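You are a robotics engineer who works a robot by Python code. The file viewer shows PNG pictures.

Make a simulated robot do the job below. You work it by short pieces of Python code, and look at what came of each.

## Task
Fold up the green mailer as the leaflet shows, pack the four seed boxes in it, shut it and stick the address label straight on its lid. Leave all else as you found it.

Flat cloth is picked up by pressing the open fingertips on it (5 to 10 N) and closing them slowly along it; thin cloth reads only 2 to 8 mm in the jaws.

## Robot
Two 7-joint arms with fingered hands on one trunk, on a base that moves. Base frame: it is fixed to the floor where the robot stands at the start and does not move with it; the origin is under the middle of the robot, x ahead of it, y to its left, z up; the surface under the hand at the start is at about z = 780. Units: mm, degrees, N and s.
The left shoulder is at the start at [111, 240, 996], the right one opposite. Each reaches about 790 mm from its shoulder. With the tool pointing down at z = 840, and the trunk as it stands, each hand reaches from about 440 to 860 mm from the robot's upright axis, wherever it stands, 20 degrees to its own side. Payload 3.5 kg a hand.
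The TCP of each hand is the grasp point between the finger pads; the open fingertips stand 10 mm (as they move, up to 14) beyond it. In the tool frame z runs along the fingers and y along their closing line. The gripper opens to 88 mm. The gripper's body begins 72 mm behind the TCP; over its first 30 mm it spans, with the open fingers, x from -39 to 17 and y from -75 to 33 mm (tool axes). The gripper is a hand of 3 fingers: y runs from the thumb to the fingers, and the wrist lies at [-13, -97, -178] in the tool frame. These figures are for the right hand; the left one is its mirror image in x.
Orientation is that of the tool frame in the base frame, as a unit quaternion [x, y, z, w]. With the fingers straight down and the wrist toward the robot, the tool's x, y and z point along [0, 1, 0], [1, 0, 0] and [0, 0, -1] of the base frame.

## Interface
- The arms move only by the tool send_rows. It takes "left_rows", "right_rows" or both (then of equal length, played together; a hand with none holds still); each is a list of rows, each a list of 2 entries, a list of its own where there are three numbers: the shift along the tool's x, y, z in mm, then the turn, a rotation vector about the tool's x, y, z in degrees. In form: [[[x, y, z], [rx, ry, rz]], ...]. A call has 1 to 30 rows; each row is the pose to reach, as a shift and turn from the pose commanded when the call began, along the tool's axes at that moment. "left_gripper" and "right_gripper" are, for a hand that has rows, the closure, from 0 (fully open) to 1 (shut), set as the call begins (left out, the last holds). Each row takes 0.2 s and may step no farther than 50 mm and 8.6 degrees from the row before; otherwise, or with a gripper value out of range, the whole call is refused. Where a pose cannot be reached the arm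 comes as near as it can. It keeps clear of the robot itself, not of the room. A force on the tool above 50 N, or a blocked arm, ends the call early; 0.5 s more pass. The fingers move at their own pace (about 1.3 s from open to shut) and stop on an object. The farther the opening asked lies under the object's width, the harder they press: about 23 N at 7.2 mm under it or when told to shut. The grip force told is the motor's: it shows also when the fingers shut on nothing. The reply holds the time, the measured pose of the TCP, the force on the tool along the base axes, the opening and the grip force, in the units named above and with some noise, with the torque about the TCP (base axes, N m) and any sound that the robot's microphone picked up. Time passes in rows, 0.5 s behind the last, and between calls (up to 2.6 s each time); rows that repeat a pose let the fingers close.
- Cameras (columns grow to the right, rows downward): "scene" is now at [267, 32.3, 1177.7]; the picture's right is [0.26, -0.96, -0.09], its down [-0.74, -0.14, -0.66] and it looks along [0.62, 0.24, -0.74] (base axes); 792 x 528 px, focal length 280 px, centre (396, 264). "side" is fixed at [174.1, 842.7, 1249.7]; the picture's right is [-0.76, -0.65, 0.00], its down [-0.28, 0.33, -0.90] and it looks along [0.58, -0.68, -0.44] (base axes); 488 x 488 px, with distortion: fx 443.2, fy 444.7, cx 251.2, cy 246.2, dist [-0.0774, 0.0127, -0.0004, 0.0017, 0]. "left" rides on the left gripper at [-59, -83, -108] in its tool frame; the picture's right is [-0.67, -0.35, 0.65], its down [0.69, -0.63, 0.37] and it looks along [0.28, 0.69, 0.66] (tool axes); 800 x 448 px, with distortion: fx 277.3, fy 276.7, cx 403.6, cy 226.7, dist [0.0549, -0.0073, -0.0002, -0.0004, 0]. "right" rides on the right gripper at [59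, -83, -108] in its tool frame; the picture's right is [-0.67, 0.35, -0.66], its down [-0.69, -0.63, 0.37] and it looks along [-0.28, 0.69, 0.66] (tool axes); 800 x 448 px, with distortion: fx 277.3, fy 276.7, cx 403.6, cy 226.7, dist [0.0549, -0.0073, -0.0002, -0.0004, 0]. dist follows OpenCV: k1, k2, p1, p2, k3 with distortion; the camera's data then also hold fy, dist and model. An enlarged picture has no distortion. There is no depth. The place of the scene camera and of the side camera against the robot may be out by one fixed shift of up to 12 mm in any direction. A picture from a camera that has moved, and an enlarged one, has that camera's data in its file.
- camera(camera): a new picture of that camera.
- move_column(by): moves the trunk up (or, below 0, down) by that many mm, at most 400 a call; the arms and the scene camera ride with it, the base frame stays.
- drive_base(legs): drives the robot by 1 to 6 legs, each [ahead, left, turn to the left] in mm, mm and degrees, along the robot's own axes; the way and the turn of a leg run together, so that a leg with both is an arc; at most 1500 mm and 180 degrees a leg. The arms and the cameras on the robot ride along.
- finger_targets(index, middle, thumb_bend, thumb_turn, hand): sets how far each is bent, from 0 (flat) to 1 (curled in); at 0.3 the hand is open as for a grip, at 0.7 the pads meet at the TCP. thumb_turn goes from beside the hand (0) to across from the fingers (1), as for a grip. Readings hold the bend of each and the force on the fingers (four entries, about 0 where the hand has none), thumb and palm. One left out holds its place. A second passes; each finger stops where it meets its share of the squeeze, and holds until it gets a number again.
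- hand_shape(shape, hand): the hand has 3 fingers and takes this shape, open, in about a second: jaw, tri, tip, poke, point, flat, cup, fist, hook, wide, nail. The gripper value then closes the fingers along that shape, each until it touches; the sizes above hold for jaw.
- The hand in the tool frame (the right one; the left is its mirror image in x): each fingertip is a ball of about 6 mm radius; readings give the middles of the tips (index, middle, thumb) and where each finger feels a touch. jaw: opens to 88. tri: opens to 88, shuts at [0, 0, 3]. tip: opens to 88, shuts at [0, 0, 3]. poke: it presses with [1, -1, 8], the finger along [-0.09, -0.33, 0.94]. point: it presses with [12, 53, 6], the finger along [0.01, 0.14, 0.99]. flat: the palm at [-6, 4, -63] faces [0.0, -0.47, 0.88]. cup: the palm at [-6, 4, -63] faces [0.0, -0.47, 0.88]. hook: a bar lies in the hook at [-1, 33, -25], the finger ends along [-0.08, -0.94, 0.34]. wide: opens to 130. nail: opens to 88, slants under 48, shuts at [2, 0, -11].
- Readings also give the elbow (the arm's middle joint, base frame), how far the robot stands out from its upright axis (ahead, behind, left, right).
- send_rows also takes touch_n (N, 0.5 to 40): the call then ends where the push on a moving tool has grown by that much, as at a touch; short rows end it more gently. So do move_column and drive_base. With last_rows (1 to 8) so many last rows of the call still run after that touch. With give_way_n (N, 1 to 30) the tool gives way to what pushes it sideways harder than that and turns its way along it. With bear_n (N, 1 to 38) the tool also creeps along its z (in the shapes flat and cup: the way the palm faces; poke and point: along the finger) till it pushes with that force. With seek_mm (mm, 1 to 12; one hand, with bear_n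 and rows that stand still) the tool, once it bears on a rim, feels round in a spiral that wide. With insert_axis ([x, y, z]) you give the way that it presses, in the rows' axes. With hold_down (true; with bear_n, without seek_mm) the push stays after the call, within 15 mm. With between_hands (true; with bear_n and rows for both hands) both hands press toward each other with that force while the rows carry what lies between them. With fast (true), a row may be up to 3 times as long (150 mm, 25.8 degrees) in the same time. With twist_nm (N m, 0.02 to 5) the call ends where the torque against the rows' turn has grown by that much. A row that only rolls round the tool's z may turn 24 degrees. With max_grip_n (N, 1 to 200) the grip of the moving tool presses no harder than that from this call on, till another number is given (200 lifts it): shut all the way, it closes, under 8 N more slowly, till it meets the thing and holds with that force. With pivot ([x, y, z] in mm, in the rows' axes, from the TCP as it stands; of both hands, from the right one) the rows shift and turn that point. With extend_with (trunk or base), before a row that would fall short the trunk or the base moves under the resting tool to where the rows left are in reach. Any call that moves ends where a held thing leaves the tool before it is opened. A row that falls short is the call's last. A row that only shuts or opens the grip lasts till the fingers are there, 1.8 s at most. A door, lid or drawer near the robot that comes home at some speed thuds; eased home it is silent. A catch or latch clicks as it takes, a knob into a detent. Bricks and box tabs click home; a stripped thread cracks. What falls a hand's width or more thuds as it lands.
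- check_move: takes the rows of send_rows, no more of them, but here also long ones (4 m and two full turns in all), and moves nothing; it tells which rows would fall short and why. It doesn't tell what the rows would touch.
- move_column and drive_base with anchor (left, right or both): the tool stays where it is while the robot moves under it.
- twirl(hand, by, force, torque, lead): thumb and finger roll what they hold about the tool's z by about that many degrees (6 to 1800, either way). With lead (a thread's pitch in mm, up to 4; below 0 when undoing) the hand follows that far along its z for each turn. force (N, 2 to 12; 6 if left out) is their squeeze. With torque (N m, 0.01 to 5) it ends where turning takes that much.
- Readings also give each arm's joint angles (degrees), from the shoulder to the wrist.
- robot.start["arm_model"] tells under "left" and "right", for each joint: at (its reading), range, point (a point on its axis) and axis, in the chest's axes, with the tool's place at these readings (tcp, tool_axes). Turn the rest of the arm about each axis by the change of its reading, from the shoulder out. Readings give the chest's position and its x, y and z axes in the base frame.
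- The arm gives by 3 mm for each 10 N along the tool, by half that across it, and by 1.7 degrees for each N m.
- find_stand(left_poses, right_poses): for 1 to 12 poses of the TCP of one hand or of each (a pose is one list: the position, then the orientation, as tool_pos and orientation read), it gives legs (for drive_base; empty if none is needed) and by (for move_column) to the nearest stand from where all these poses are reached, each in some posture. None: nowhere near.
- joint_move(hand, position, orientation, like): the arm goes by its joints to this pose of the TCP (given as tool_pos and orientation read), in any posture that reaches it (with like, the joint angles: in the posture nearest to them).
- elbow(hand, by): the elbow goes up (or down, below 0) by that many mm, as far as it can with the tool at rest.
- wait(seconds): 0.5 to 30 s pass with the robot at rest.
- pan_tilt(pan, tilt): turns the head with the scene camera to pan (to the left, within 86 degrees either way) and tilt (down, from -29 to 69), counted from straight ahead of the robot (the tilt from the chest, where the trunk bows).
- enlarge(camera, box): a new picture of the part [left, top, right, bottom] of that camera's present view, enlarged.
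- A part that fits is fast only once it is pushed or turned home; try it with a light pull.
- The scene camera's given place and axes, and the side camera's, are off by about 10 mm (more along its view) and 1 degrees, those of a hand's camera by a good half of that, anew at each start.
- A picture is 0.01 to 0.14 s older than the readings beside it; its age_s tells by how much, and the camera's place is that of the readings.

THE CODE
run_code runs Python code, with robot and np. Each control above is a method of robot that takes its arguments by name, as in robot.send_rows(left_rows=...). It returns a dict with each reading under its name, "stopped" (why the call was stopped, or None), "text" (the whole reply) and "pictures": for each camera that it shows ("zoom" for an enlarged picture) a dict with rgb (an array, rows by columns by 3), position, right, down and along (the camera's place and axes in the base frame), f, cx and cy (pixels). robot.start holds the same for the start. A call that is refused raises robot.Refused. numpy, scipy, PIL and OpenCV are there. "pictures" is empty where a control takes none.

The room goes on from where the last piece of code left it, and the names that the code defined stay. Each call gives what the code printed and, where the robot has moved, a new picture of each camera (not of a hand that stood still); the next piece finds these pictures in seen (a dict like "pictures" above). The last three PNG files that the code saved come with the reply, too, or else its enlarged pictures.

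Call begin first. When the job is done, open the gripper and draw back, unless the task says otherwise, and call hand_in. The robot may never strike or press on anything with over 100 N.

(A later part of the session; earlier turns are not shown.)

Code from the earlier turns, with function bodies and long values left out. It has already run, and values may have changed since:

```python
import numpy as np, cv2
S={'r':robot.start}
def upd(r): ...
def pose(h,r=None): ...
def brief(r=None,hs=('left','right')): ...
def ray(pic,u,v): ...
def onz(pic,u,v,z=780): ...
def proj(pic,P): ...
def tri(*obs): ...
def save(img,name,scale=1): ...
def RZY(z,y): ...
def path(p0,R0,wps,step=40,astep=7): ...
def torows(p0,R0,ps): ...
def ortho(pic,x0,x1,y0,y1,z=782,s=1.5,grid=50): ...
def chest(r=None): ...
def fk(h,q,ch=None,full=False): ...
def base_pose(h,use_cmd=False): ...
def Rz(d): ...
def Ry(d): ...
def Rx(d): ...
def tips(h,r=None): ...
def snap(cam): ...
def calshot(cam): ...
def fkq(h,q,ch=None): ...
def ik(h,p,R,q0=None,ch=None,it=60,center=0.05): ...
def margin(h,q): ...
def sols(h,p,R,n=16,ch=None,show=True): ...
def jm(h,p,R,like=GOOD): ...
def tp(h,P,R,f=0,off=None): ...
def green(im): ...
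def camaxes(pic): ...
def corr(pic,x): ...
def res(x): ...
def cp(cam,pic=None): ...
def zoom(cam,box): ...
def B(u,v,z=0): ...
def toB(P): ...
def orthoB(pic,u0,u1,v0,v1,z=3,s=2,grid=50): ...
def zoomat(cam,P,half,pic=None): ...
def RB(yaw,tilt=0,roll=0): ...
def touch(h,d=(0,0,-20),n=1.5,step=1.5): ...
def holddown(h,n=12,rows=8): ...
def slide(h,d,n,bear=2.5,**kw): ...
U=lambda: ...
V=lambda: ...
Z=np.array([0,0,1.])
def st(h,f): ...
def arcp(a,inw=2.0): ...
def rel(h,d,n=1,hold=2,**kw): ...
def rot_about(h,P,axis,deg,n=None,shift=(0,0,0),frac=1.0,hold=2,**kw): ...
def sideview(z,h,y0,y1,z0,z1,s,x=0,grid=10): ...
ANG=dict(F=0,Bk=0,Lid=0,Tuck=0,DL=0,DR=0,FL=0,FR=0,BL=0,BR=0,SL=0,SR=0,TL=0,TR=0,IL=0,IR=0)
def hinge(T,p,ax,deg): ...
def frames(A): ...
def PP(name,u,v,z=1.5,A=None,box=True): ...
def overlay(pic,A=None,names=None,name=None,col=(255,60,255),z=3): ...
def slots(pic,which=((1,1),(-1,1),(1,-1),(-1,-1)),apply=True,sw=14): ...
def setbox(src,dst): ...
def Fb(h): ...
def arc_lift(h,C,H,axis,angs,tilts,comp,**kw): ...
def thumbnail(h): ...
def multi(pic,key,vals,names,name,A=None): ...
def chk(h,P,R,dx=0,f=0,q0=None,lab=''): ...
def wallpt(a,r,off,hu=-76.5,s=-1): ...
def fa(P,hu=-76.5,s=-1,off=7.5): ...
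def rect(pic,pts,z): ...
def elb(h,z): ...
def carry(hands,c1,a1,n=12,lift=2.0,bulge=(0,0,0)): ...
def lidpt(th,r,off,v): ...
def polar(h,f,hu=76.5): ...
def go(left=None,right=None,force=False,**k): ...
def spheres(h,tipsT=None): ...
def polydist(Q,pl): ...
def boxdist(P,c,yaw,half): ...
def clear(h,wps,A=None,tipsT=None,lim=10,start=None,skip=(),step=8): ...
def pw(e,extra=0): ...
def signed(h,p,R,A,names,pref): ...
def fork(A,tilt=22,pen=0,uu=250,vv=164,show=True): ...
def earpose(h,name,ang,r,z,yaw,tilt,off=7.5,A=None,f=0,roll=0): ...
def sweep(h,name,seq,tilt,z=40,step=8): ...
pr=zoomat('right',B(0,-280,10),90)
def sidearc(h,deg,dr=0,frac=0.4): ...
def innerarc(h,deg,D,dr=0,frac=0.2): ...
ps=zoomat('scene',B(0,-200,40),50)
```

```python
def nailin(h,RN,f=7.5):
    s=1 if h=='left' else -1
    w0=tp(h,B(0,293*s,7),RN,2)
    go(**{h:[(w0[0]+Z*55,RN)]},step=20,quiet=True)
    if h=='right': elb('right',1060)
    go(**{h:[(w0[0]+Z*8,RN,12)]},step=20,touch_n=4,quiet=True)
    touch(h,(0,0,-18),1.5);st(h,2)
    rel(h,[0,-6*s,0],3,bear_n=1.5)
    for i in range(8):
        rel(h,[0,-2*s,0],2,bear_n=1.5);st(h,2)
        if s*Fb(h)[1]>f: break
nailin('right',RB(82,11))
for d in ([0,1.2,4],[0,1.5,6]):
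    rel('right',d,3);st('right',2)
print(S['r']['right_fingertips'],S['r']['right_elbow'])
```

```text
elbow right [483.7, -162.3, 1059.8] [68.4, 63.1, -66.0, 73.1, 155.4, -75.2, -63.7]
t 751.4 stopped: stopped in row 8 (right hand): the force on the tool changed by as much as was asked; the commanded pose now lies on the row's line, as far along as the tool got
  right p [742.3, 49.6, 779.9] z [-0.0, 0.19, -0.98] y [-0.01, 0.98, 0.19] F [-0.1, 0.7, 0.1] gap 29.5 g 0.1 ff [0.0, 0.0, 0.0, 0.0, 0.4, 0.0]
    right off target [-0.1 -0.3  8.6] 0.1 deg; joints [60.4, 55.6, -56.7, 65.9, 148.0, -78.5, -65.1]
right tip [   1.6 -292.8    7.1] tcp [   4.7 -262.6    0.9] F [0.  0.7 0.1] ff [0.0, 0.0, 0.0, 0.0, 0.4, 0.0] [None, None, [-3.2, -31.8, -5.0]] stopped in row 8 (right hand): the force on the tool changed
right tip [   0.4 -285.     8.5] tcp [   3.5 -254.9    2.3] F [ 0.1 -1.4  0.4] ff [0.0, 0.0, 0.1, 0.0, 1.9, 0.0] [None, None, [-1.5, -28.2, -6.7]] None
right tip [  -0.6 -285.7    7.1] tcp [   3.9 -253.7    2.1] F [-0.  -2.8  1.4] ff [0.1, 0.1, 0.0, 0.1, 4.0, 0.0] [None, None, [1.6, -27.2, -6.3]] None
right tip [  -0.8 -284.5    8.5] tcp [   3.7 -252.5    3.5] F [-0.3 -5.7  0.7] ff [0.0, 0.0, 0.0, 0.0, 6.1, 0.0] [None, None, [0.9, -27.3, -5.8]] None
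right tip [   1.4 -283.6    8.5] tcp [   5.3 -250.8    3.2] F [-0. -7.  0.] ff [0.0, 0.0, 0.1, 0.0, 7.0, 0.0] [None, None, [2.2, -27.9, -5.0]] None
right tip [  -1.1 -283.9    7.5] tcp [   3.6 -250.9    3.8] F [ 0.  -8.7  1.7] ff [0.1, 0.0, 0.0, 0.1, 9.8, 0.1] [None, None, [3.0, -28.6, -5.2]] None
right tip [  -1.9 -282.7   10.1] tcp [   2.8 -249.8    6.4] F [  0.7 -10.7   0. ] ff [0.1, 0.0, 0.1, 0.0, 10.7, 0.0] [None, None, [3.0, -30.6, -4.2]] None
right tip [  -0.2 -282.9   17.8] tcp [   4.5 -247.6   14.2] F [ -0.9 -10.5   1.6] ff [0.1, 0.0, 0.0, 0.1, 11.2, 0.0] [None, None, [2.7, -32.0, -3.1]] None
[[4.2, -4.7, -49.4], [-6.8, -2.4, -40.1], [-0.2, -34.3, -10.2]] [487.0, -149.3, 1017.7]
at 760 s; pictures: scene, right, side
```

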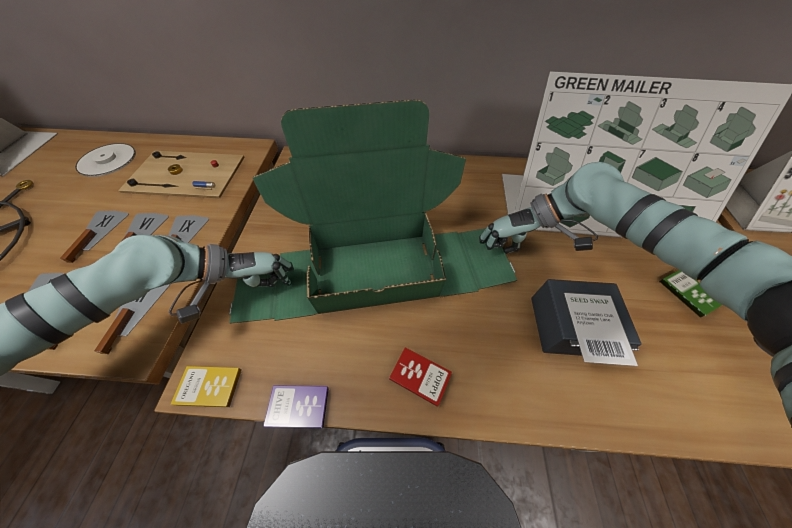

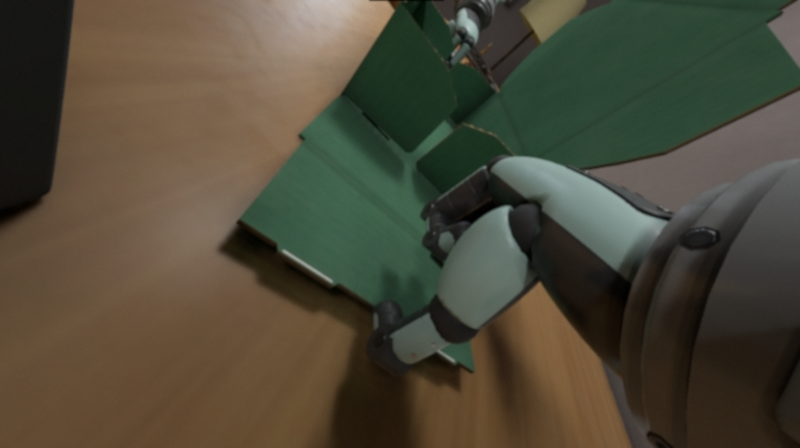

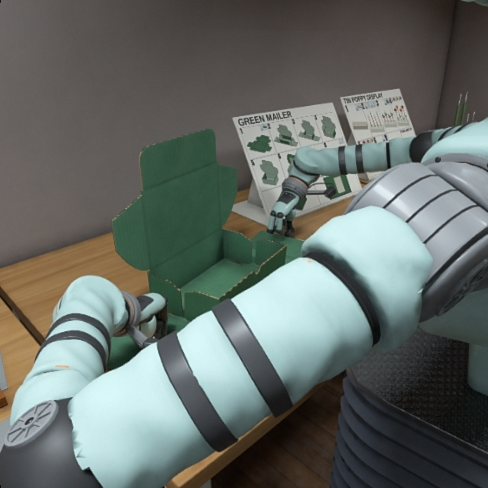

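```python
def arcs(h,n,deg=7,F=10,D=(200.7,1.5),frac=-0.1):
    for i in range(n):
        f=S['r'][h+'_finger forces'][4]
        f=innerarc(h,deg,D,dr=float(np.clip((f-F)*0.55,-2.5,2.5)),frac=frac)
        if f<0.6 or f>22: break
arcs('right',6)
ps=zoomat('scene',B(0,-200,40),50);multi(ps,['IR','TR'],[20,25,30],['SR','IR'],'a.png')
```

```text
c [  -3.4 -276.    21.2] F [-0.  -9.6  2. ] ff [0.0, 0.0, 0.1, 0.0, 10.1, 0.0] [None, None, [3.1, -31.3, -2.9]]
c [  -0.7 -273.5   30.6] F [-0.2 -8.7  2.3] ff [0.0, 0.0, 0.0, 0.0, 9.2, 0.1] [None, None, [1.0, -31.1, -3.3]]
c [   1.2 -270.4   39.8] F [ 0.3 -9.6  4. ] ff [0.0, 0.0, 0.0, 0.0, 10.4, 0.0] [None, None, [-0.9, -30.9, -3.3]]
c [   3.6 -264.7   48.8] F [ -0.5 -10.9   6. ] ff [0.1, 0.1, 0.0, 0.0, 12.1, 0.0] [None, None, [-2.9, -30.1, -2.8]]
c [   3.2 -258.    57.9] F [-0.7 -7.   4.8] ff [0.0, 0.1, 0.0, 0.1, 7.7, 0.0] [None, None, [-2.7, -29.9, -3.2]]
c [   3.5 -247.5   64.9] F [-0.9 -7.5  6.5] ff [0.1, 0.0, 0.0, 0.0, 9.8, 0.0] [None, None, [-3.1, -27.7, -3.2]]
at 766 s; pictures: scene, right, side, a.png
```

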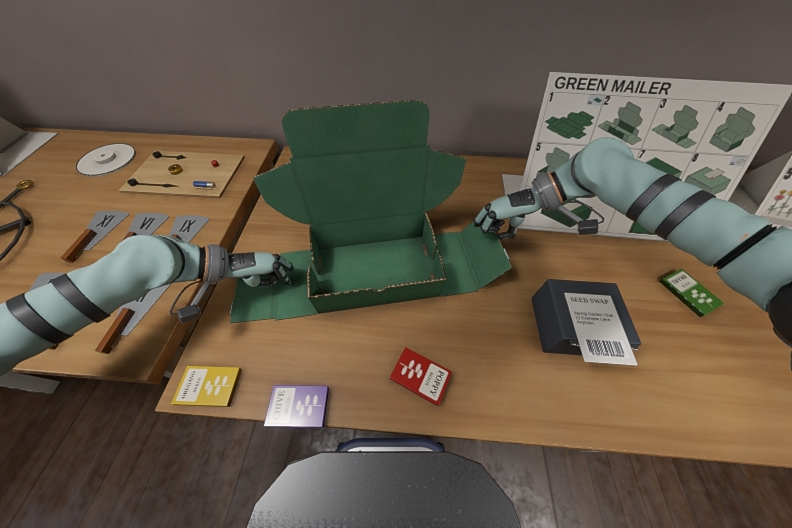

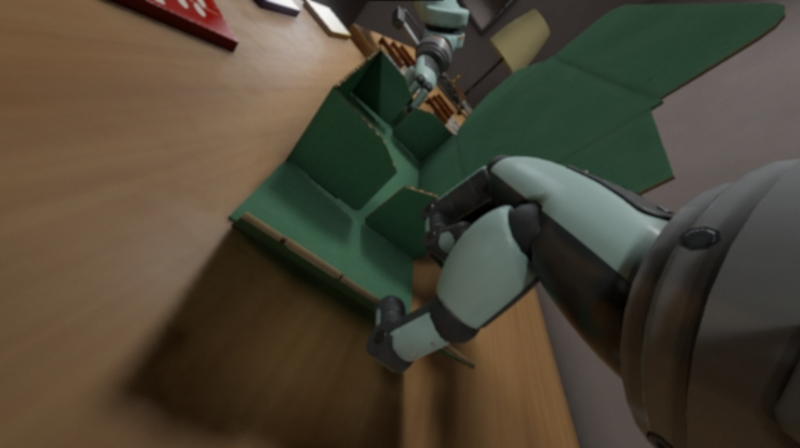

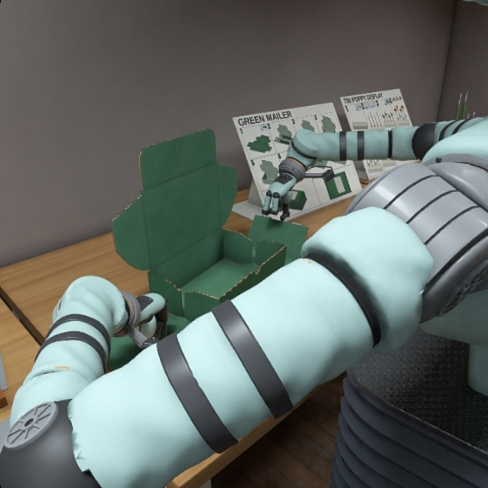

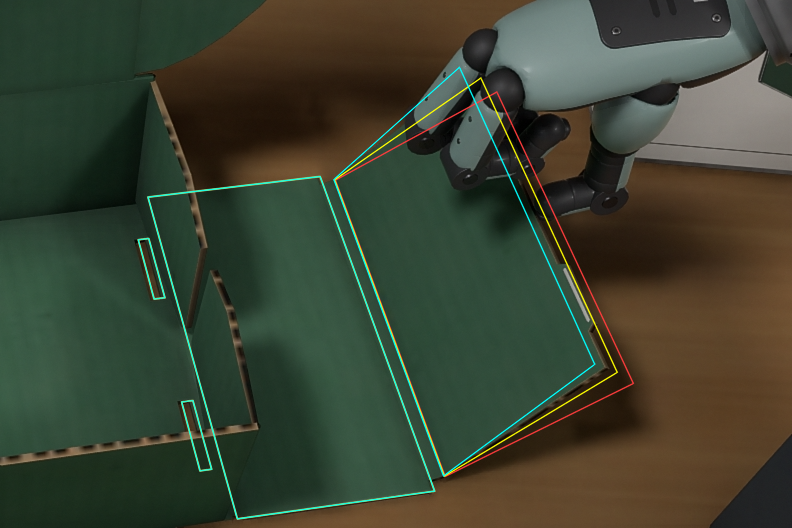

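```python
arcs('right',3,frac=0.4,D=(200.5,3),F=11)
if S['r']['right_finger forces'][4]>3: arcs('right',3,frac=0.6,D=(199.5,4),F=11)
ps=zoomat('scene',B(0,-180,40),50);multi(ps,['IR','TR'],[40,50,60],['SR','IR'],'a.png')
```

```text
c [   4.9 -241.3   70.1] F [-1.3 -6.1  6.5] ff [0.0, 0.0, 0.1, 0.0, 8.9, 0.0] [None, None, [-3.1, -28.1, -3.5]]
c [   2.9 -229.7   75.4] F [-1.1 -5.6  9.9] ff [0.1, 0.1, 0.0, 0.0, 10.6, 0.0] [None, None, [-4.1, -26.8, -4.0]]
c [   3.6 -219.4   79.3] F [ 0.5 -3.7  7.6] ff [0.1, 0.0, 0.0, 0.1, 9.1, 0.0] [None, None, [-3.1, -26.5, -4.6]]
c [   4.6 -208.7   79. ] F [-1.5 -1.5 10.1] ff [0.1, 0.0, 0.0, 0.1, 10.3, 0.1] [None, None, [-3.7, -26.5, -3.9]]
c [   4.6 -197.6   79.3] F [-0.9 -0.6  6.9] ff [0.0, 0.0, 0.0, 0.1, 7.6, 0.1] [None, None, [-3.5, -26.0, -3.8]]
c [   3.4 -188.5   78.2] F [-1.8  1.2 11.1] ff [0.1, 0.0, 0.0, 0.0, 10.0, 0.0] [None, None, [-2.0, -26.0, -3.9]]
at 771 s; pictures: scene, right, side, a.png
```

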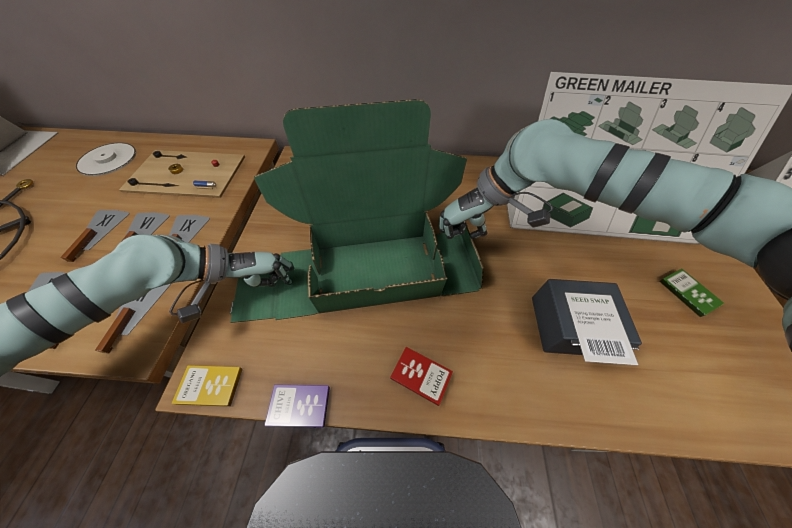

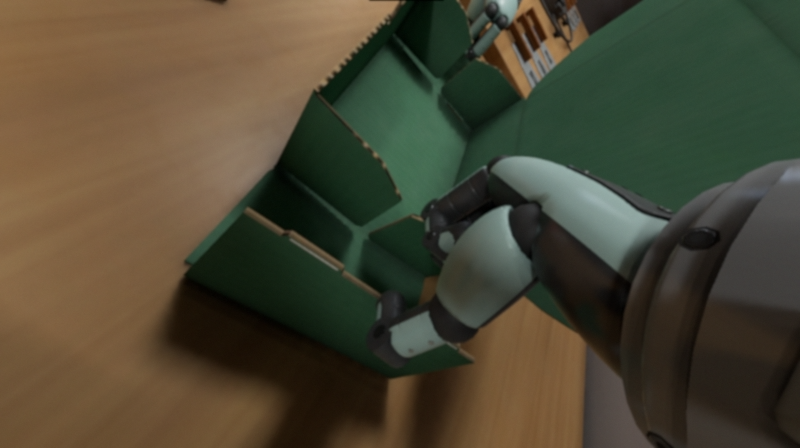

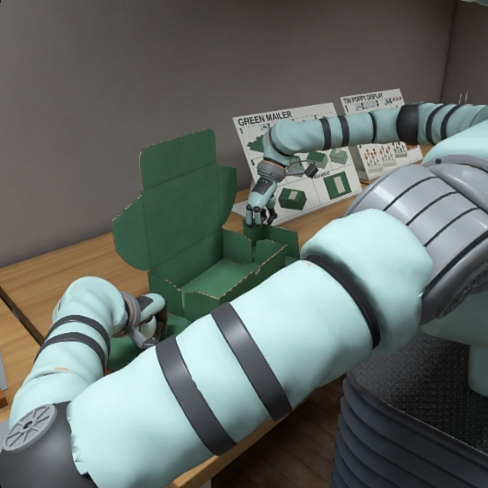

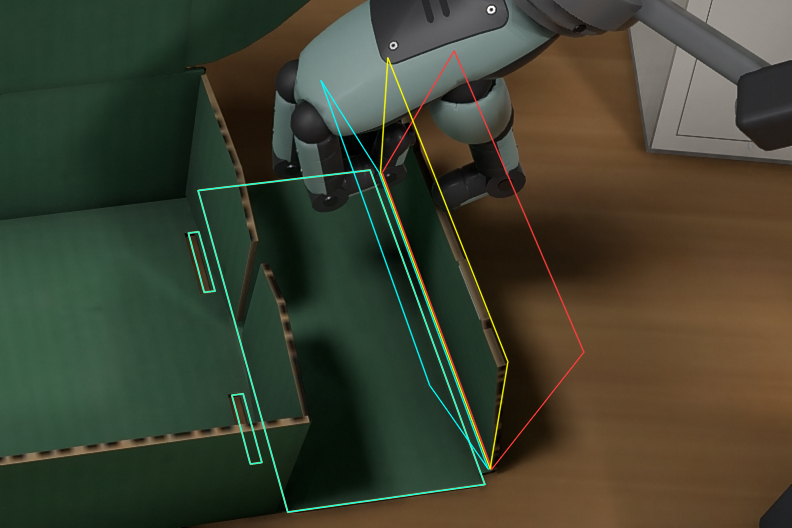

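```python
for i in range(4):
    f=S['r']['right_finger forces'][4]
    innerarc('right',-10,(200,3),dr=float(np.clip((f-7)*0.55,-2,2)),frac=0.4)
rel('right',[0,-12,14],6);rel('right',[0,-15,20],3);st('right',2)
ps=zoomat('scene',B(0,-200,40),50);multi(ps,['IR','TR'],[15,22,30],['SR','IR'],'a.png')
```

```text
c [   5.2 -204.    79.1] F [-1.3 -0.2  6.2] ff [0.1, 0.1, 0.1, 0.0, 6.2, 0.0] [None, None, [-2.9, -26.3, -4.2]]
c [   3.5 -216.    75.9] F [-0.9 -2.5  7.8] ff [0.1, 0.0, 0.0, 0.0, 8.4, 0.1] [None, None, [-1.6, -26.2, -3.1]]
c [   2.8 -232.4   73.1] F [-0.3 -3.9  8.1] ff [0.0, 0.1, 0.1, 0.1, 9.3, 0.1] [None, None, [-3.7, -27.3, -3.3]]
c [   4.2 -242.6   68.3] F [-1.1 -4.5  6. ] ff [0.0, 0.1, 0.1, 0.0, 8.0, 0.0] [None, None, [-2.9, -26.9, -4.4]]
right tip [  -0.2 -272.1  103.9] tcp [   4.4 -241.7   97.9] F [-0.6 -0.4  0.7] ff [0.1, 0.0, 0.0, 0.0, 0.0, 0.1] None None
at 778 s; pictures: scene, right, side, a.png
```

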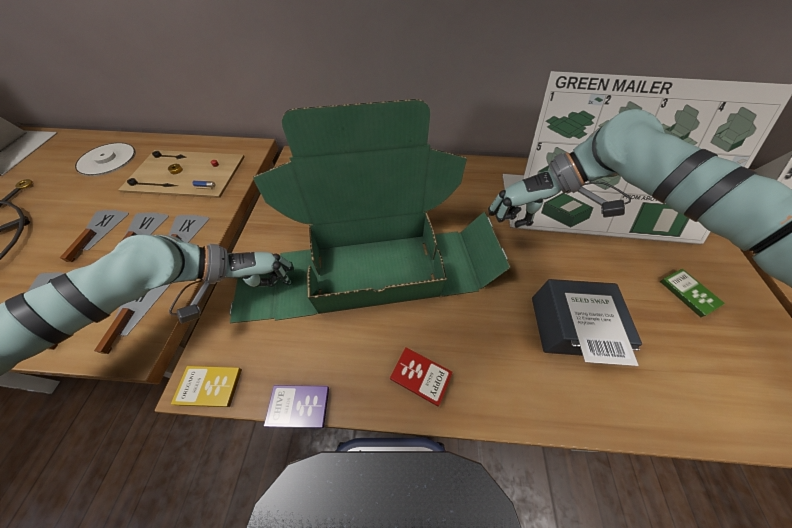

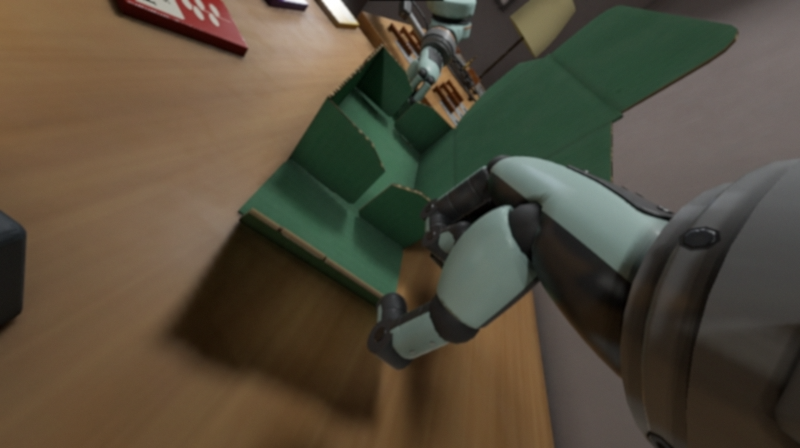

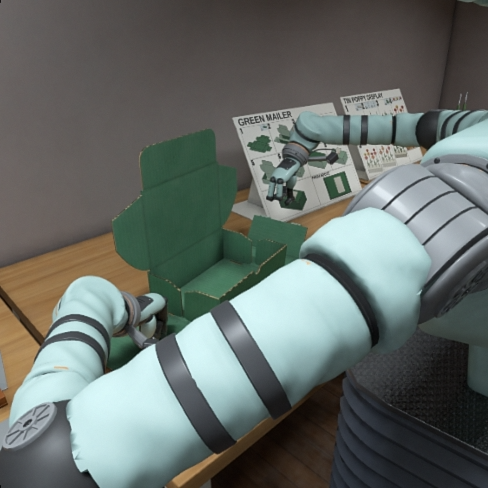

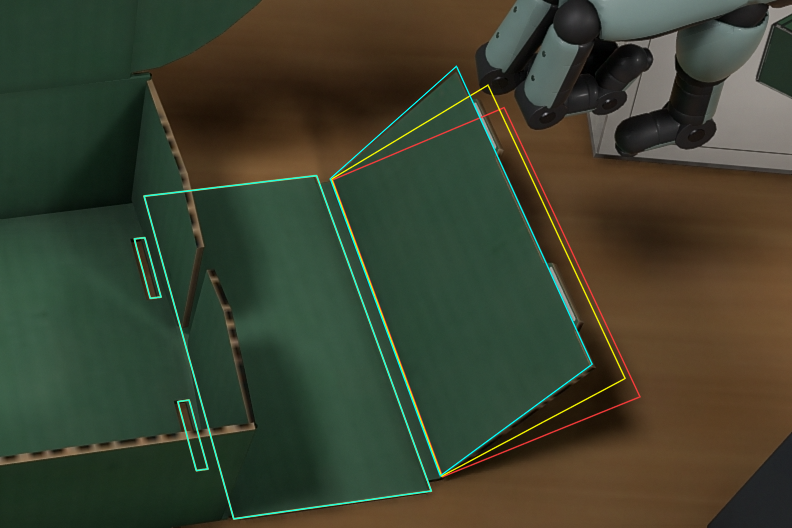

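```python
ANG.update(TR=30,IR=30)
go(right=[(B(-10,-300,150),RB(80,5))],step=20,quiet=True)
upd(robot.hand_shape(shape='wide',hand='right'))
WT={}
for g in (0,0.15,0.3,0.45,0.6,0.75,0.9):
    go(right=[(None,None)],right_gripper=g,hold=3,quiet=True,max_grip_n=15)
    t=np.mean([np.array(upd(robot.wait(seconds=0.5))['right_fingertips']) for i in range(2)],0)
    WT[g]=t;print(g,t.round(1).tolist(),S['r']['right_finger_gap'],S['r']['right_bend'])
go(right=[(None,None)],right_gripper=0,hold=6,quiet=True)
```

```text
0 [[4.4, 70.2, -12.5], [-8.7, 71.4, -12.0], [0.1, -70.7, -12.8]] 130.1 [0.13, 0.15, 0.0, 1.0]
0.15 [[4.3, 60.8, -3.9], [-9.0, 62.4, -3.3], [-0.3, -61.9, -4.9]] 109.6 [0.22, 0.22, 0.0, 1.0]
0.3 [[5.3, 47.8, 3.0], [-9.5, 51.1, 2.2], [0.2, -52.4, 0.0]] 90.2 [0.31, 0.29, 0.37, 0.98]
0.45 [[4.7, 41.6, 4.6], [-9.1, 40.8, 2.7], [-0.2, -39.9, 2.2]] 71.6 [0.37, 0.38, 0.38, 0.99]
0.6 [[4.8, 31.1, 3.0], [-8.4, 31.6, 3.2], [0.6, -32.6, 2.4]] 53.5 [0.47, 0.46, 0.45, 0.99]
0.75 [[4.8, 22.1, 3.4], [-8.6, 22.3, 4.4], [0.0, -23.1, 3.7]] 31.4 [0.55, 0.55, 0.56, 1.0]
0.9 [[4.8, 11.3, 2.8], [-9.9, 12.1, 3.5], [0.3, -13.8, 3.1]] 12.1 [0.65, 0.64, 0.65, 1.0]
at 802 s; pictures: scene, right, side
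```

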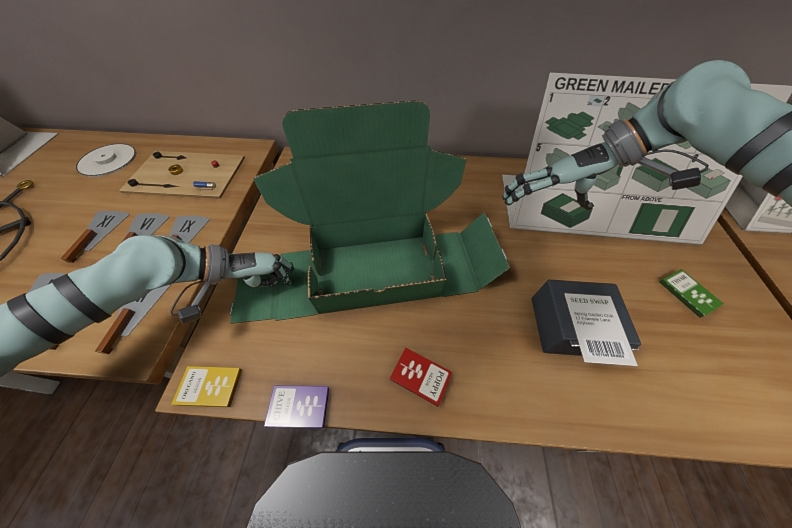

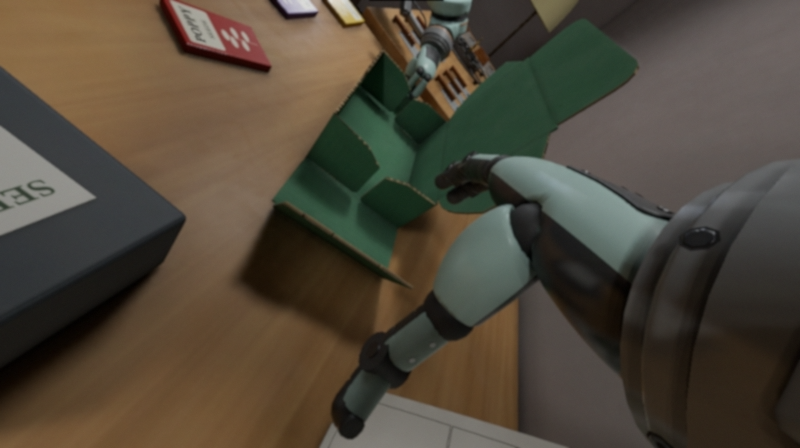

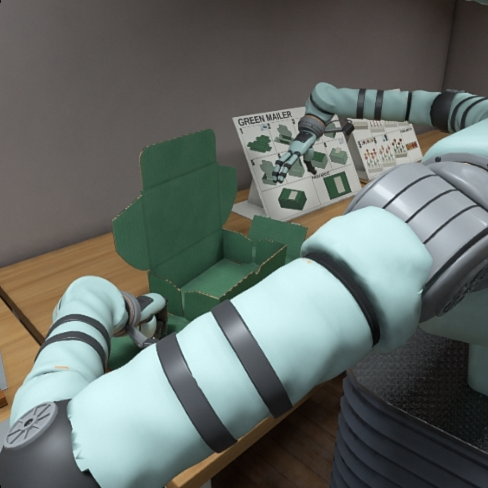

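```python
GS=np.array(sorted(WT));WA=np.array([WT[g] for g in GS])
def wtips(h,g):
    t=np.array([[np.interp(g,GS,WA[:,i,j]) for j in range(3)] for i in range(3)])
    t[:,0]=[4.8,-9,0]
    if h=='left': t[:,0]*=-1
    return t
def sideA(h,th,be):
    n='L' if h=='left' else 'R';return {'S'+n:th,'T'+n:be/2,'I'+n:be/2}
def rollpose(h,th,be,r,g=None,tilt=None,rt=None,yaw=88,pf=0,pt=0,u0=0):
    s=1 if h=='left' else -1;n='L' if s>0 else 'R';A={**ANG,**sideA(h,th,be)}
    Pf=PP('I'+n,u0,s*(204+r),-6+pf,A)
    if rt is not None:
        Pt=PP('S'+n,u0,s*(121+rt),-6.5+pt,A);d=Pf-Pt;D=np.linalg.norm(d)
        gg=np.linspace(0,0.9,91);ds=[np.linalg.norm(wtips(h,x)[:2].mean(0)[1:]-wtips(h,x)[2][1:]) for x in gg]
        g=float(gg[np.argmin(np.abs(np.array(ds)-D))]);t=wtips(h,g);e=t[:2].mean(0)-t[2]
        tilt=np.degrees(np.arctan2(d[2],-s*d[1]))+np.degrees(np.arctan2(e[2],e[1]))
    t=wtips(h,g);R=RB(-s*yaw,tilt)
    p,R=tp(h,B(*Pf),R,off=t[:2].mean(0))
    return p,R,g,tilt,A,t
SEQ=[dict(th=0,be=62,r=22,g=0,tilt=3,yaw=78),dict(th=15,be=72,r=22,g=0,tilt=8,yaw=80),dict(th=35,be=75,r=24,g=0,tilt=15,yaw=84),dict(th=55,be=77,r=28,g=0.15,tilt=22,yaw=86),dict(th=72,be=79,r=32,g=0.3,tilt=28,yaw=88),
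 dict(th=86,be=82,r=40,g=0.45,tilt=30),dict(th=90,be=95,r=50,rt=55),dict(th=90,be=110,r=52,rt=53),dict(th=90,be=125,r=53,rt=50),dict(th=90,be=140,r=53,rt=45),dict(th=90,be=155,r=53,rt=38),dict(th=90,be=168,r=53,rt=32),dict(th=90,be=180,r=53,rt=28)]
for e in SEQ:
    p,R,g,tilt,A,t=rollpose('right',**e)
    print(e,'g',round(g,2),'tilt',round(tilt),'tcp',toB(p),'thumb',toB(p+R.apply(t[2])));clear('right',[(p,R)],A=A,tipsT=t,start=(p,R),lim=14)
```

```text
{'th': 0, 'be': 62, 'r': 22, 'g': 0, 'tilt': 3, 'yaw': 78} g 0 tilt 3 tcp [ -16.6 -288.1    4.8] thumb [ -31.4 -357.8   13.9]
  clear right {'IR': (-5.4, 'idx2', '1/1'), 'table': (7.4, 'th3', '1/1')}
{'th': 15, 'be': 72, 'r': 22, 'g': 0, 'tilt': 8, 'yaw': 80} g 0 tilt 8 tcp [ -13.9 -274.6   25.9] thumb [ -26.4 -345.3   28.8]
  clear right {'IR': (-0.6, 'idx3', '1/1')}
{'th': 35, 'be': 75, 'r': 24, 'g': 0, 'tilt': 15, 'yaw': 84} g 0 tilt 15 tcp [  -8.9 -249.1   46.5] thumb [ -16.4 -320.3   40.6]
  clear right {'IR': (-0.0, 'idx3', '1/1')}
{'th': 55, 'be': 77, 'r': 28, 'g': 0.15, 'tilt': 22, 'yaw': 86} g 0.15 tilt 22 tcp [  -6.  -206.8   70.1] thumb [ -10.1 -265.9   51.4]
  clear right {'IR': (-0.3, 'mid3', '1/1')}
{'th': 72, 'be': 79, 'r': 32, 'g': 0.3, 'tilt': 28, 'yaw': 88} g 0.3 tilt 28 tcp [  -3.7 -162.7   81.5] thumb [  -5.3 -208.9   56.9]
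  clear right {'IR': (-0.5, 'idx3', '1/1')}
{'th': 86, 'be': 82, 'r': 40, 'g': 0.45, 'tilt': 30} g 0.45 tilt 30 tcp [  -3.4 -122.3   81.3] thumb [  -4.6 -155.7   59.4]
  clear right {'IR': (-0.9, 'idx3', '1/1')}
{'th': 90, 'be': 95, 'r': 50, 'rt': 55} g 0.55 tilt 25 tcp [ -3.2 -98.3  73.6] thumb [  -4.3 -129.    56.5]
  clear right {'FR': (-1.1, 'th3', '1/1'), 'BR': (4.2, 'th3', '1/1'), 'SR': (-0.0, 'th3', '1/1'), 'TR': (13.5, 'th3', '1/1'), 'IR': (-0.2, 'idx3', '1/1')}
{'th': 90, 'be': 110, 'r': 52, 'rt': 53} g 0.57 tilt 15 tcp [ -3.3 -97.2  65.5] thumb [  -4.4 -129.4   54.4]
  clear right {'FR': (-0.7, 'th3', '1/1'), 'BR': (4.4, 'th3', '1/1'), 'SR': (0.4, 'th3', '1/1'), 'TR': (13.5, 'th3', '1/1'), 'IR': (-0.1, 'idx3', '1/1')}
{'th': 90, 'be': 125, 'r': 53, 'rt': 50} g 0.62 tilt 5 tcp [ -3.2 -97.7  57.1] thumb [  -4.2 -128.7   51.5]
  clear right {'FR': (-1.4, 'th3', '1/1'), 'BR': (3.8, 'th3', '1/1'), 'SR': (-0.3, 'th3', '1/1'), 'TR': (10.7, 'th2', '1/1'), 'IR': (-0.1, 'mid3', '1/1')}
{'th': 90, 'be': 140, 'r': 53, 'rt': 45} g 0.68 tilt -2 tcp [  -3.  -101.3   48.8] thumb [  -4.  -128.9   46.5]
  clear right {'FR': (-1.2, 'th3', '1/1'), 'BR': (3.6, 'th3', '1/1'), 'SR': (-0.1, 'th3', '1/1'), 'TR': (7.9, 'th2', '1/1'), 'IR': (-0.3, 'mid3', '1/1')}
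{'th': 90, 'be': 155, 'r': 53, 'rt': 38} g 0.76 tilt -6 tcp [  -2.8 -106.3   40.7] thumb [  -3.6 -129.1   39.5]
  clear right {'FR': (-1.1, 'th3', '1/1'), 'BR': (3.2, 'th3', '1/1'), 'SR': (0.1, 'th3', '1/1'), 'TR': (3.4, 'th1', '1/1'), 'IR': (-0.4, 'mid3', '1/1')}
{'th': 90, 'be': 168, 'r': 53, 'rt': 32} g 0.84 tilt -9 tcp [  -2.6 -111.3   34.2] thumb [  -3.3 -129.1   33.5]
  clear right {'FR': (-1.8, 'th2', '1/1'), 'BR': (2.7, 'th3', '1/1'), 'SR': (-1.0, 'th1', '1/1'), 'TR': (-1.0, 'th1', '1/1'), 'IR': (-0.1, 'mid3', '1/1')}
{'th': 90, 'be': 180, 'r': 53, 'rt': 28} g 0.9 tilt -11 tcp [  -2.5 -117.8   30.4] thumb [  -3.  -131.9   30.1]
  clear right {'FR': (0.2, 'th2', '1/1'), 'BR': (4.4, 'th3', '1/1'), 'SR': (-0.4, 'th1', '1/1'), 'TR': (-0.4, 'th1', '1/1'), 'IR': (-0.1, 'idx3', '1/1')}
at 802 s; pictures: none, as the robot has not moved
```

```python
p,R,g,tilt,A,t=rollpose('right',**SEQ[0])
w=[(p-V()*22+Z*75,R),(p-V()*20+Z*8,R,12),(p-V()*8+Z*3,R,6)]
clear('right',w,lim=25)
go(right=w[:1],step=20,quiet=True);elb('right',1070)
go(right=w[1:],step=20,touch_n=4);print(S['r']['right_elbow'])
def roll(h,e,step=6,**kw):
    p,R,g,tilt,A,t=rollpose(h,**e)
    go(**{h:[(p,R)],h+'_gripper':g},step=step,astep=3,hold=1,quiet=True,**kw);r=S['r']
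    T=toB(tips(h));print('th',e['th'],'be',e['be'],'g',round(g,2),'idx',T[0],'thumb',T[2],'F',Fb(h),'ff',r[h+'_finger forces'],r['stopped'] and r['stopped'][:50]);return A
if not S['r']['stopped']:
    for e in [dict(th=6,be=70,r=22,g=0,tilt=5,yaw=79),SEQ[1],SEQ[2]]: A=roll('right',e)
ps=zoomat('scene',B(0,-180,50),55);overlay(ps,A=A,name='a.png')
```

```text
clear right {'IR': (-5.9, 'idx2', '14/20'), 'table': (10.8, 'th3', '20/20'), 'TR': (22.5, 'idx3', '20/20')}
t 807.1 stopped: None
  right p [726.0, 13.2, 786.0] z [0.01, 0.05, -1.0] y [0.06, 1.0, 0.05] F [1.2, 0.4, 0.4] gap 129.6 g 0.1 ff [0.1, 0.7, 0.0, 0.1, 0.1, 0.0]
[464.1, -176.2, 1033.9]
th 6 be 70 g 0 idx [  -8.2 -214.    33.6] thumb [ -29.5 -354.    23.3] F [-0.1 -1.1  0.3] ff [0.0, 0.0, 0.0, 0.1, 0.1, 0.0] None
th 15 be 72 g 0 idx [  -7.4 -205.9   46.1] thumb [ -26.3 -345.4   27.3] F [-0.6 -0.   0.3] ff [0.0, 0.0, 0.0, 0.1, 0.0, 0.0] None
th 35 be 75 g 0 idx [  -6.  -185.9   75.3] thumb [ -15.1 -323.3   40.5] F [-1.1  0.4  0. ] ff [0.0, 0.0, 0.0, 0.1, 0.0, 0.1] None
at 811 s; pictures: scene, right, side, a.png
```

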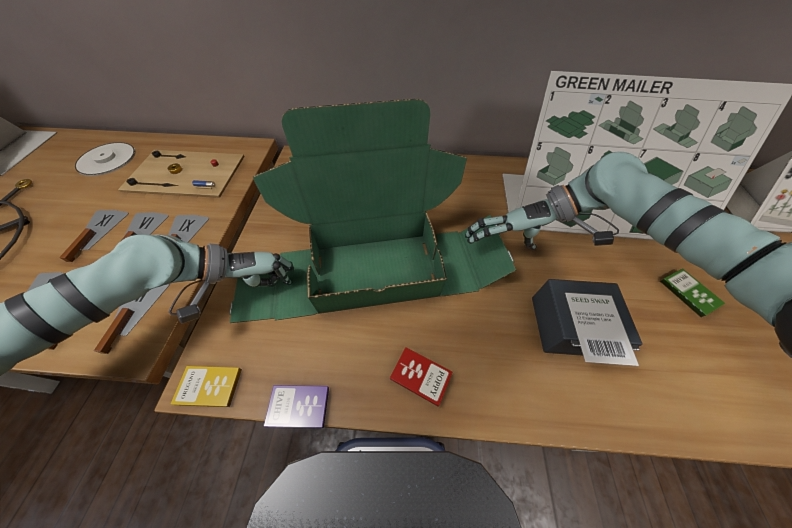

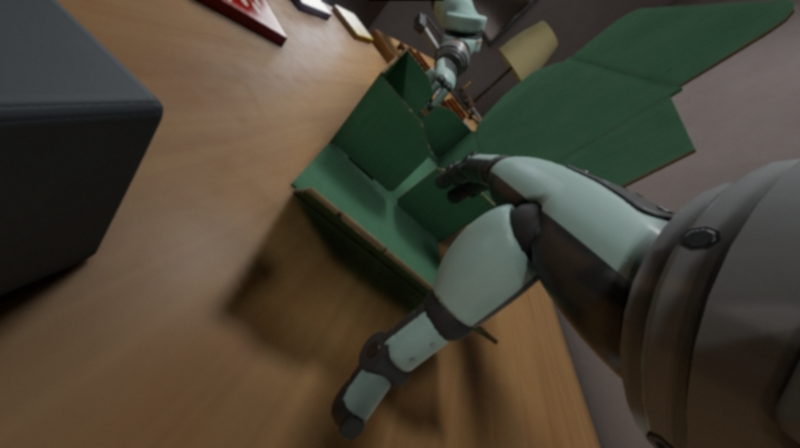

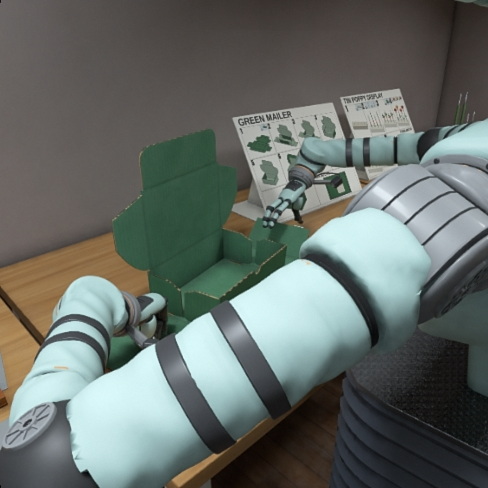

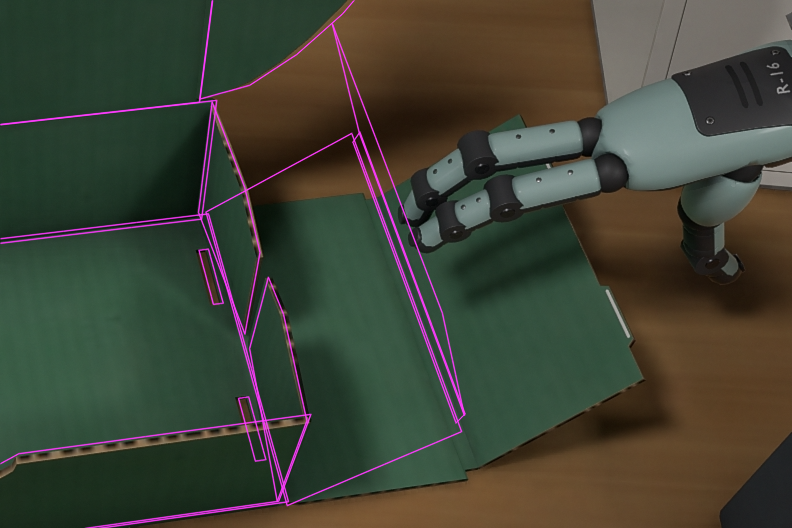

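```python
p0,R0=pose('right')
go(right=[(p0+Z*25,R0),(p0+Z*35-V()*85,RB(82,6))],step=15,quiet=True)
ps=zoomat('scene',B(0,-200,40),50);multi(ps,['IR','TR'],[15,20,25],['SR','IR'],'a.png')
ANG.update(TR=21,IR=21)
p,R,g,tilt,A,t=rollpose('right',**{**SEQ[0],'yaw':82})
w=[(p-V()*66+Z*50,R),(p-V()*62+Z*4,R,12),(p-V()*45+Z*2,R,6)]
clear('right',w,lim=30)
```

```text
clear right {'IR': (9.2, 'idx2', '14/14'), 'table': (9.8, 'th3', '14/14')}
at 813 s; pictures: scene, right, side, a.png
```

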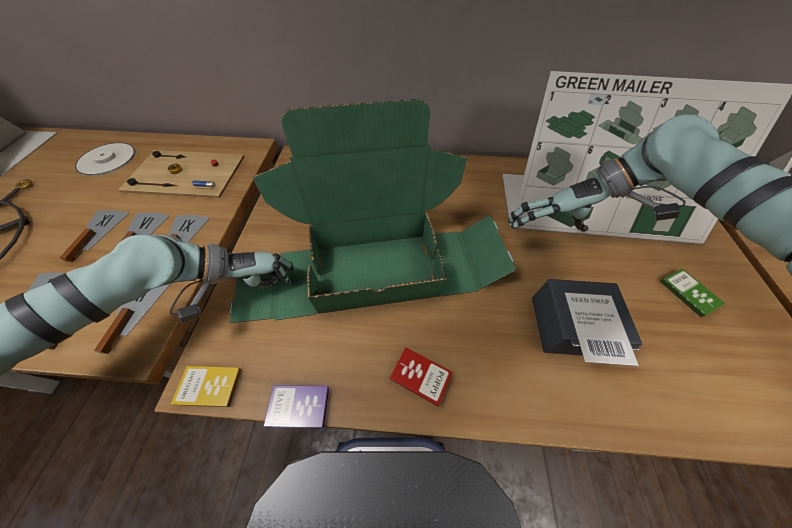

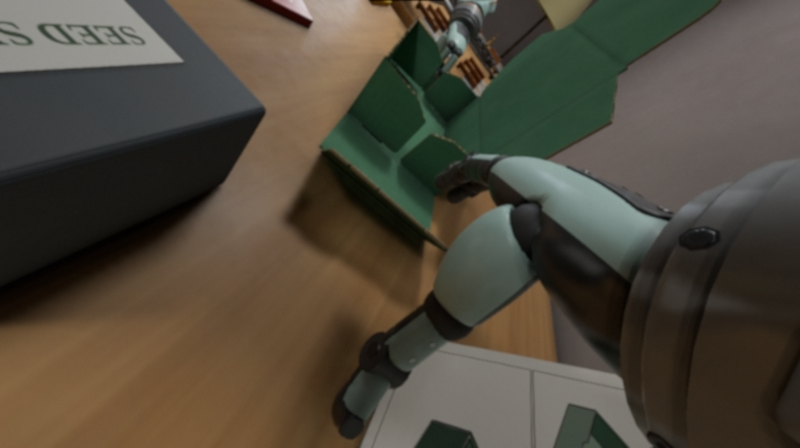

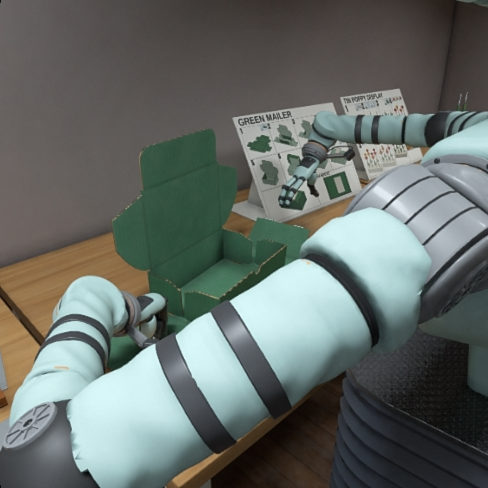

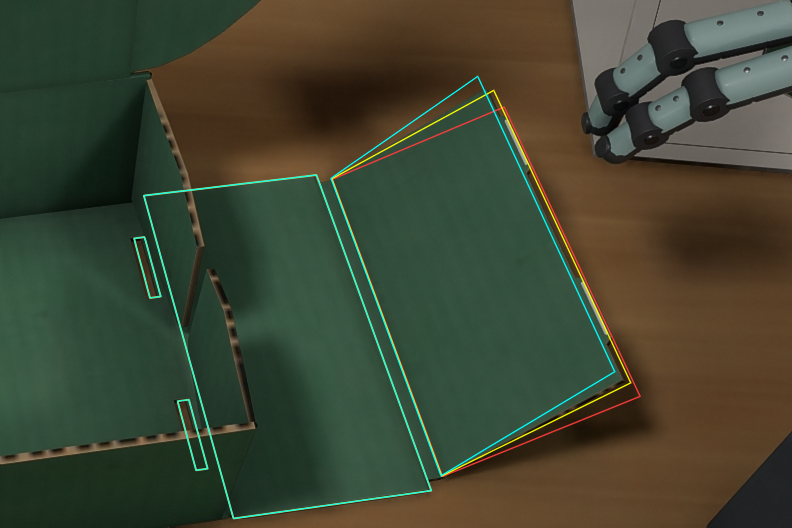

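```python
ANG.update(TR=23.5,IR=23.5)
go(right=w,step=20,touch_n=4);print(S['r']['right_elbow'])
if not S['r']['stopped']:
    go(right=[(p-V()*18,R)],step=5,quiet=True);st('right',0)
    for e in [dict(th=0,be=66,r=20,g=0,tilt=3,yaw=82),dict(th=7,be=70,r=20,g=0,tilt=6,yaw=82),dict(th=18,be=72,r=20,g=0,tilt=10,yaw=83)]: A=roll('right',e)
ps=zoomat('scene',B(0,-180,50),55);overlay(ps,A=A,name='a.png')
```

```text
t 817.1 stopped: None
  right p [734.3, -25.2, 786.1] z [0.0, 0.05, -1.0] y [-0.01, 1.0, 0.05] F [-0.5, 0.4, -0.3] gap 129.6 g 0.1 ff [0.0, 0.0, 0.0, 0.0, 0.0, 0.0]
    right off target [-2.3 -1.7  0.3] 0.3 deg; joints [58.9, 60.9, -54.0, 65.3, 144.2, -85.3, -63.0]
[471.0, -169.1, 1025.0]
right tip [  -7.8 -237.    19.3] tcp [ -12.2 -306.6    4.6] F [ 0.6  0.1 -0.7] ff [0.0, 0.0, 0.0, 0.1, 0.1, 0.0] None None
th 0 be 66 g 0 idx [  -7.1 -217.6   20.1] thumb [ -21.7 -358.7   13.1] F [-1.1 -2.5  0.1] ff [0.0, 1.8, 0.0, 0.1, 0.0, 0.0] None
th 7 be 70 g 0 idx [  -7.9 -213.7   31.7] thumb [ -21.6 -354.4   18.9] F [ 0.5 -1.4 -0.1] ff [0.1, 1.6, 0.0, 0.0, 0.0, 0.0] None
th 18 be 72 g 0 idx [  -6.3 -207.1   50.8] thumb [ -17.2 -345.6   28.8] F [ 0.3 -4.7  0.9] ff [2.6, 1.1, 0.0, 0.1, 0.0, 0.1] None
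at 822 s; pictures: scene, right, side, a.png
```

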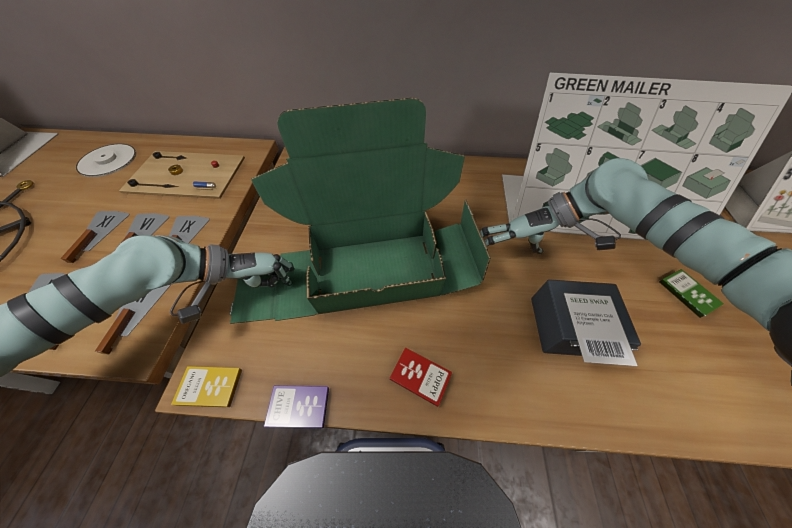

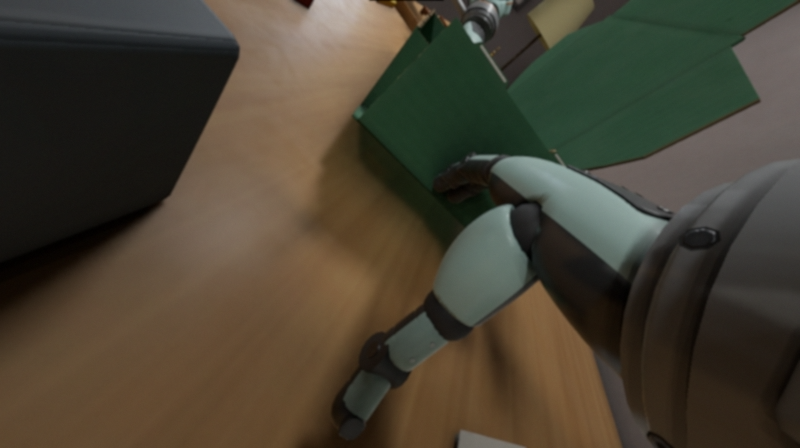

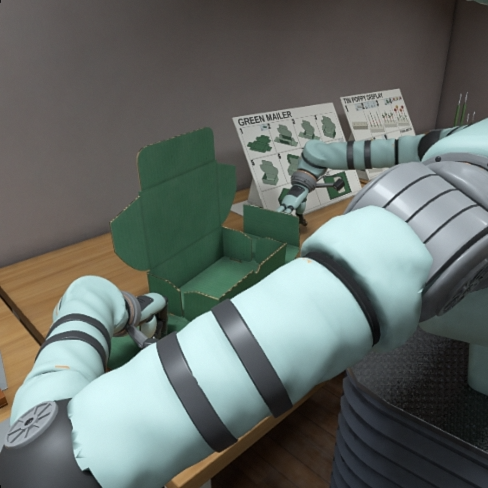

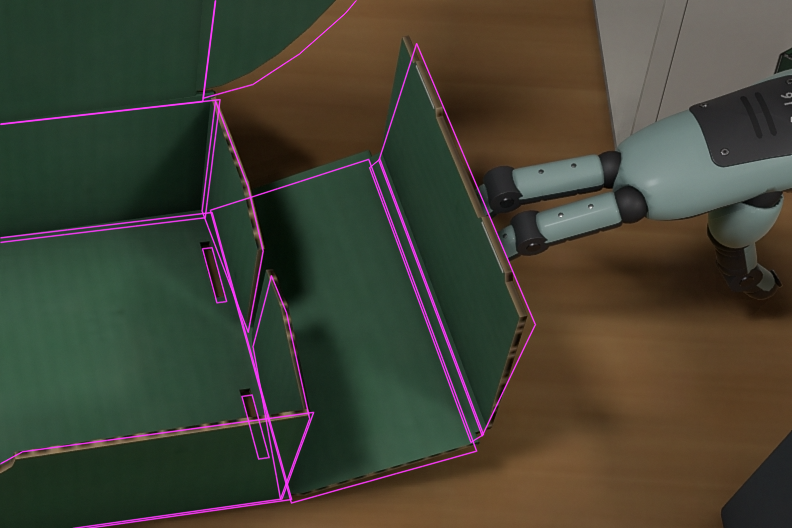

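```python
for e in [dict(th=30,be=75,r=20,g=0,tilt=14,yaw=84),dict(th=42,be=77,r=22,g=0,tilt=18,yaw=85),dict(th=55,be=79,r=24,g=0,tilt=22,yaw=86)]: A=roll('right',e)
ps=zoomat('scene',B(0,-150,60),55);overlay(ps,A=A,name='a.png')
pz=zoomat('side',B(0,-130,60),50);overlay(pz,A=A,name='b.png')
```

```text
th 30 be 75 g 0 idx [  -7.2 -188.5   68.5] thumb [ -16.  -327.6   32.9] F [ 0.3 -2.7  0.4] ff [2.4, 0.0, 0.0, 0.1, 0.0, 0.0] None
th 42 be 77 g 0 idx [  -8.5 -173.    81.1] thumb [ -14.7 -309.1   38.9] F [-0.8 -3.1  0.7] ff [1.5, 0.5, 0.0, 0.0, 0.0, 0.0] None
th 55 be 79 g 0 idx [  -6.5 -151.4   92.5] thumb [ -10.7 -284.1   40.3] F [-0.8 -1.   1.3] ff [0.0, 1.8, 0.0, 0.0, 0.0, 0.0] None
at 827 s; pictures: scene, right, side, a.png, b.png
```

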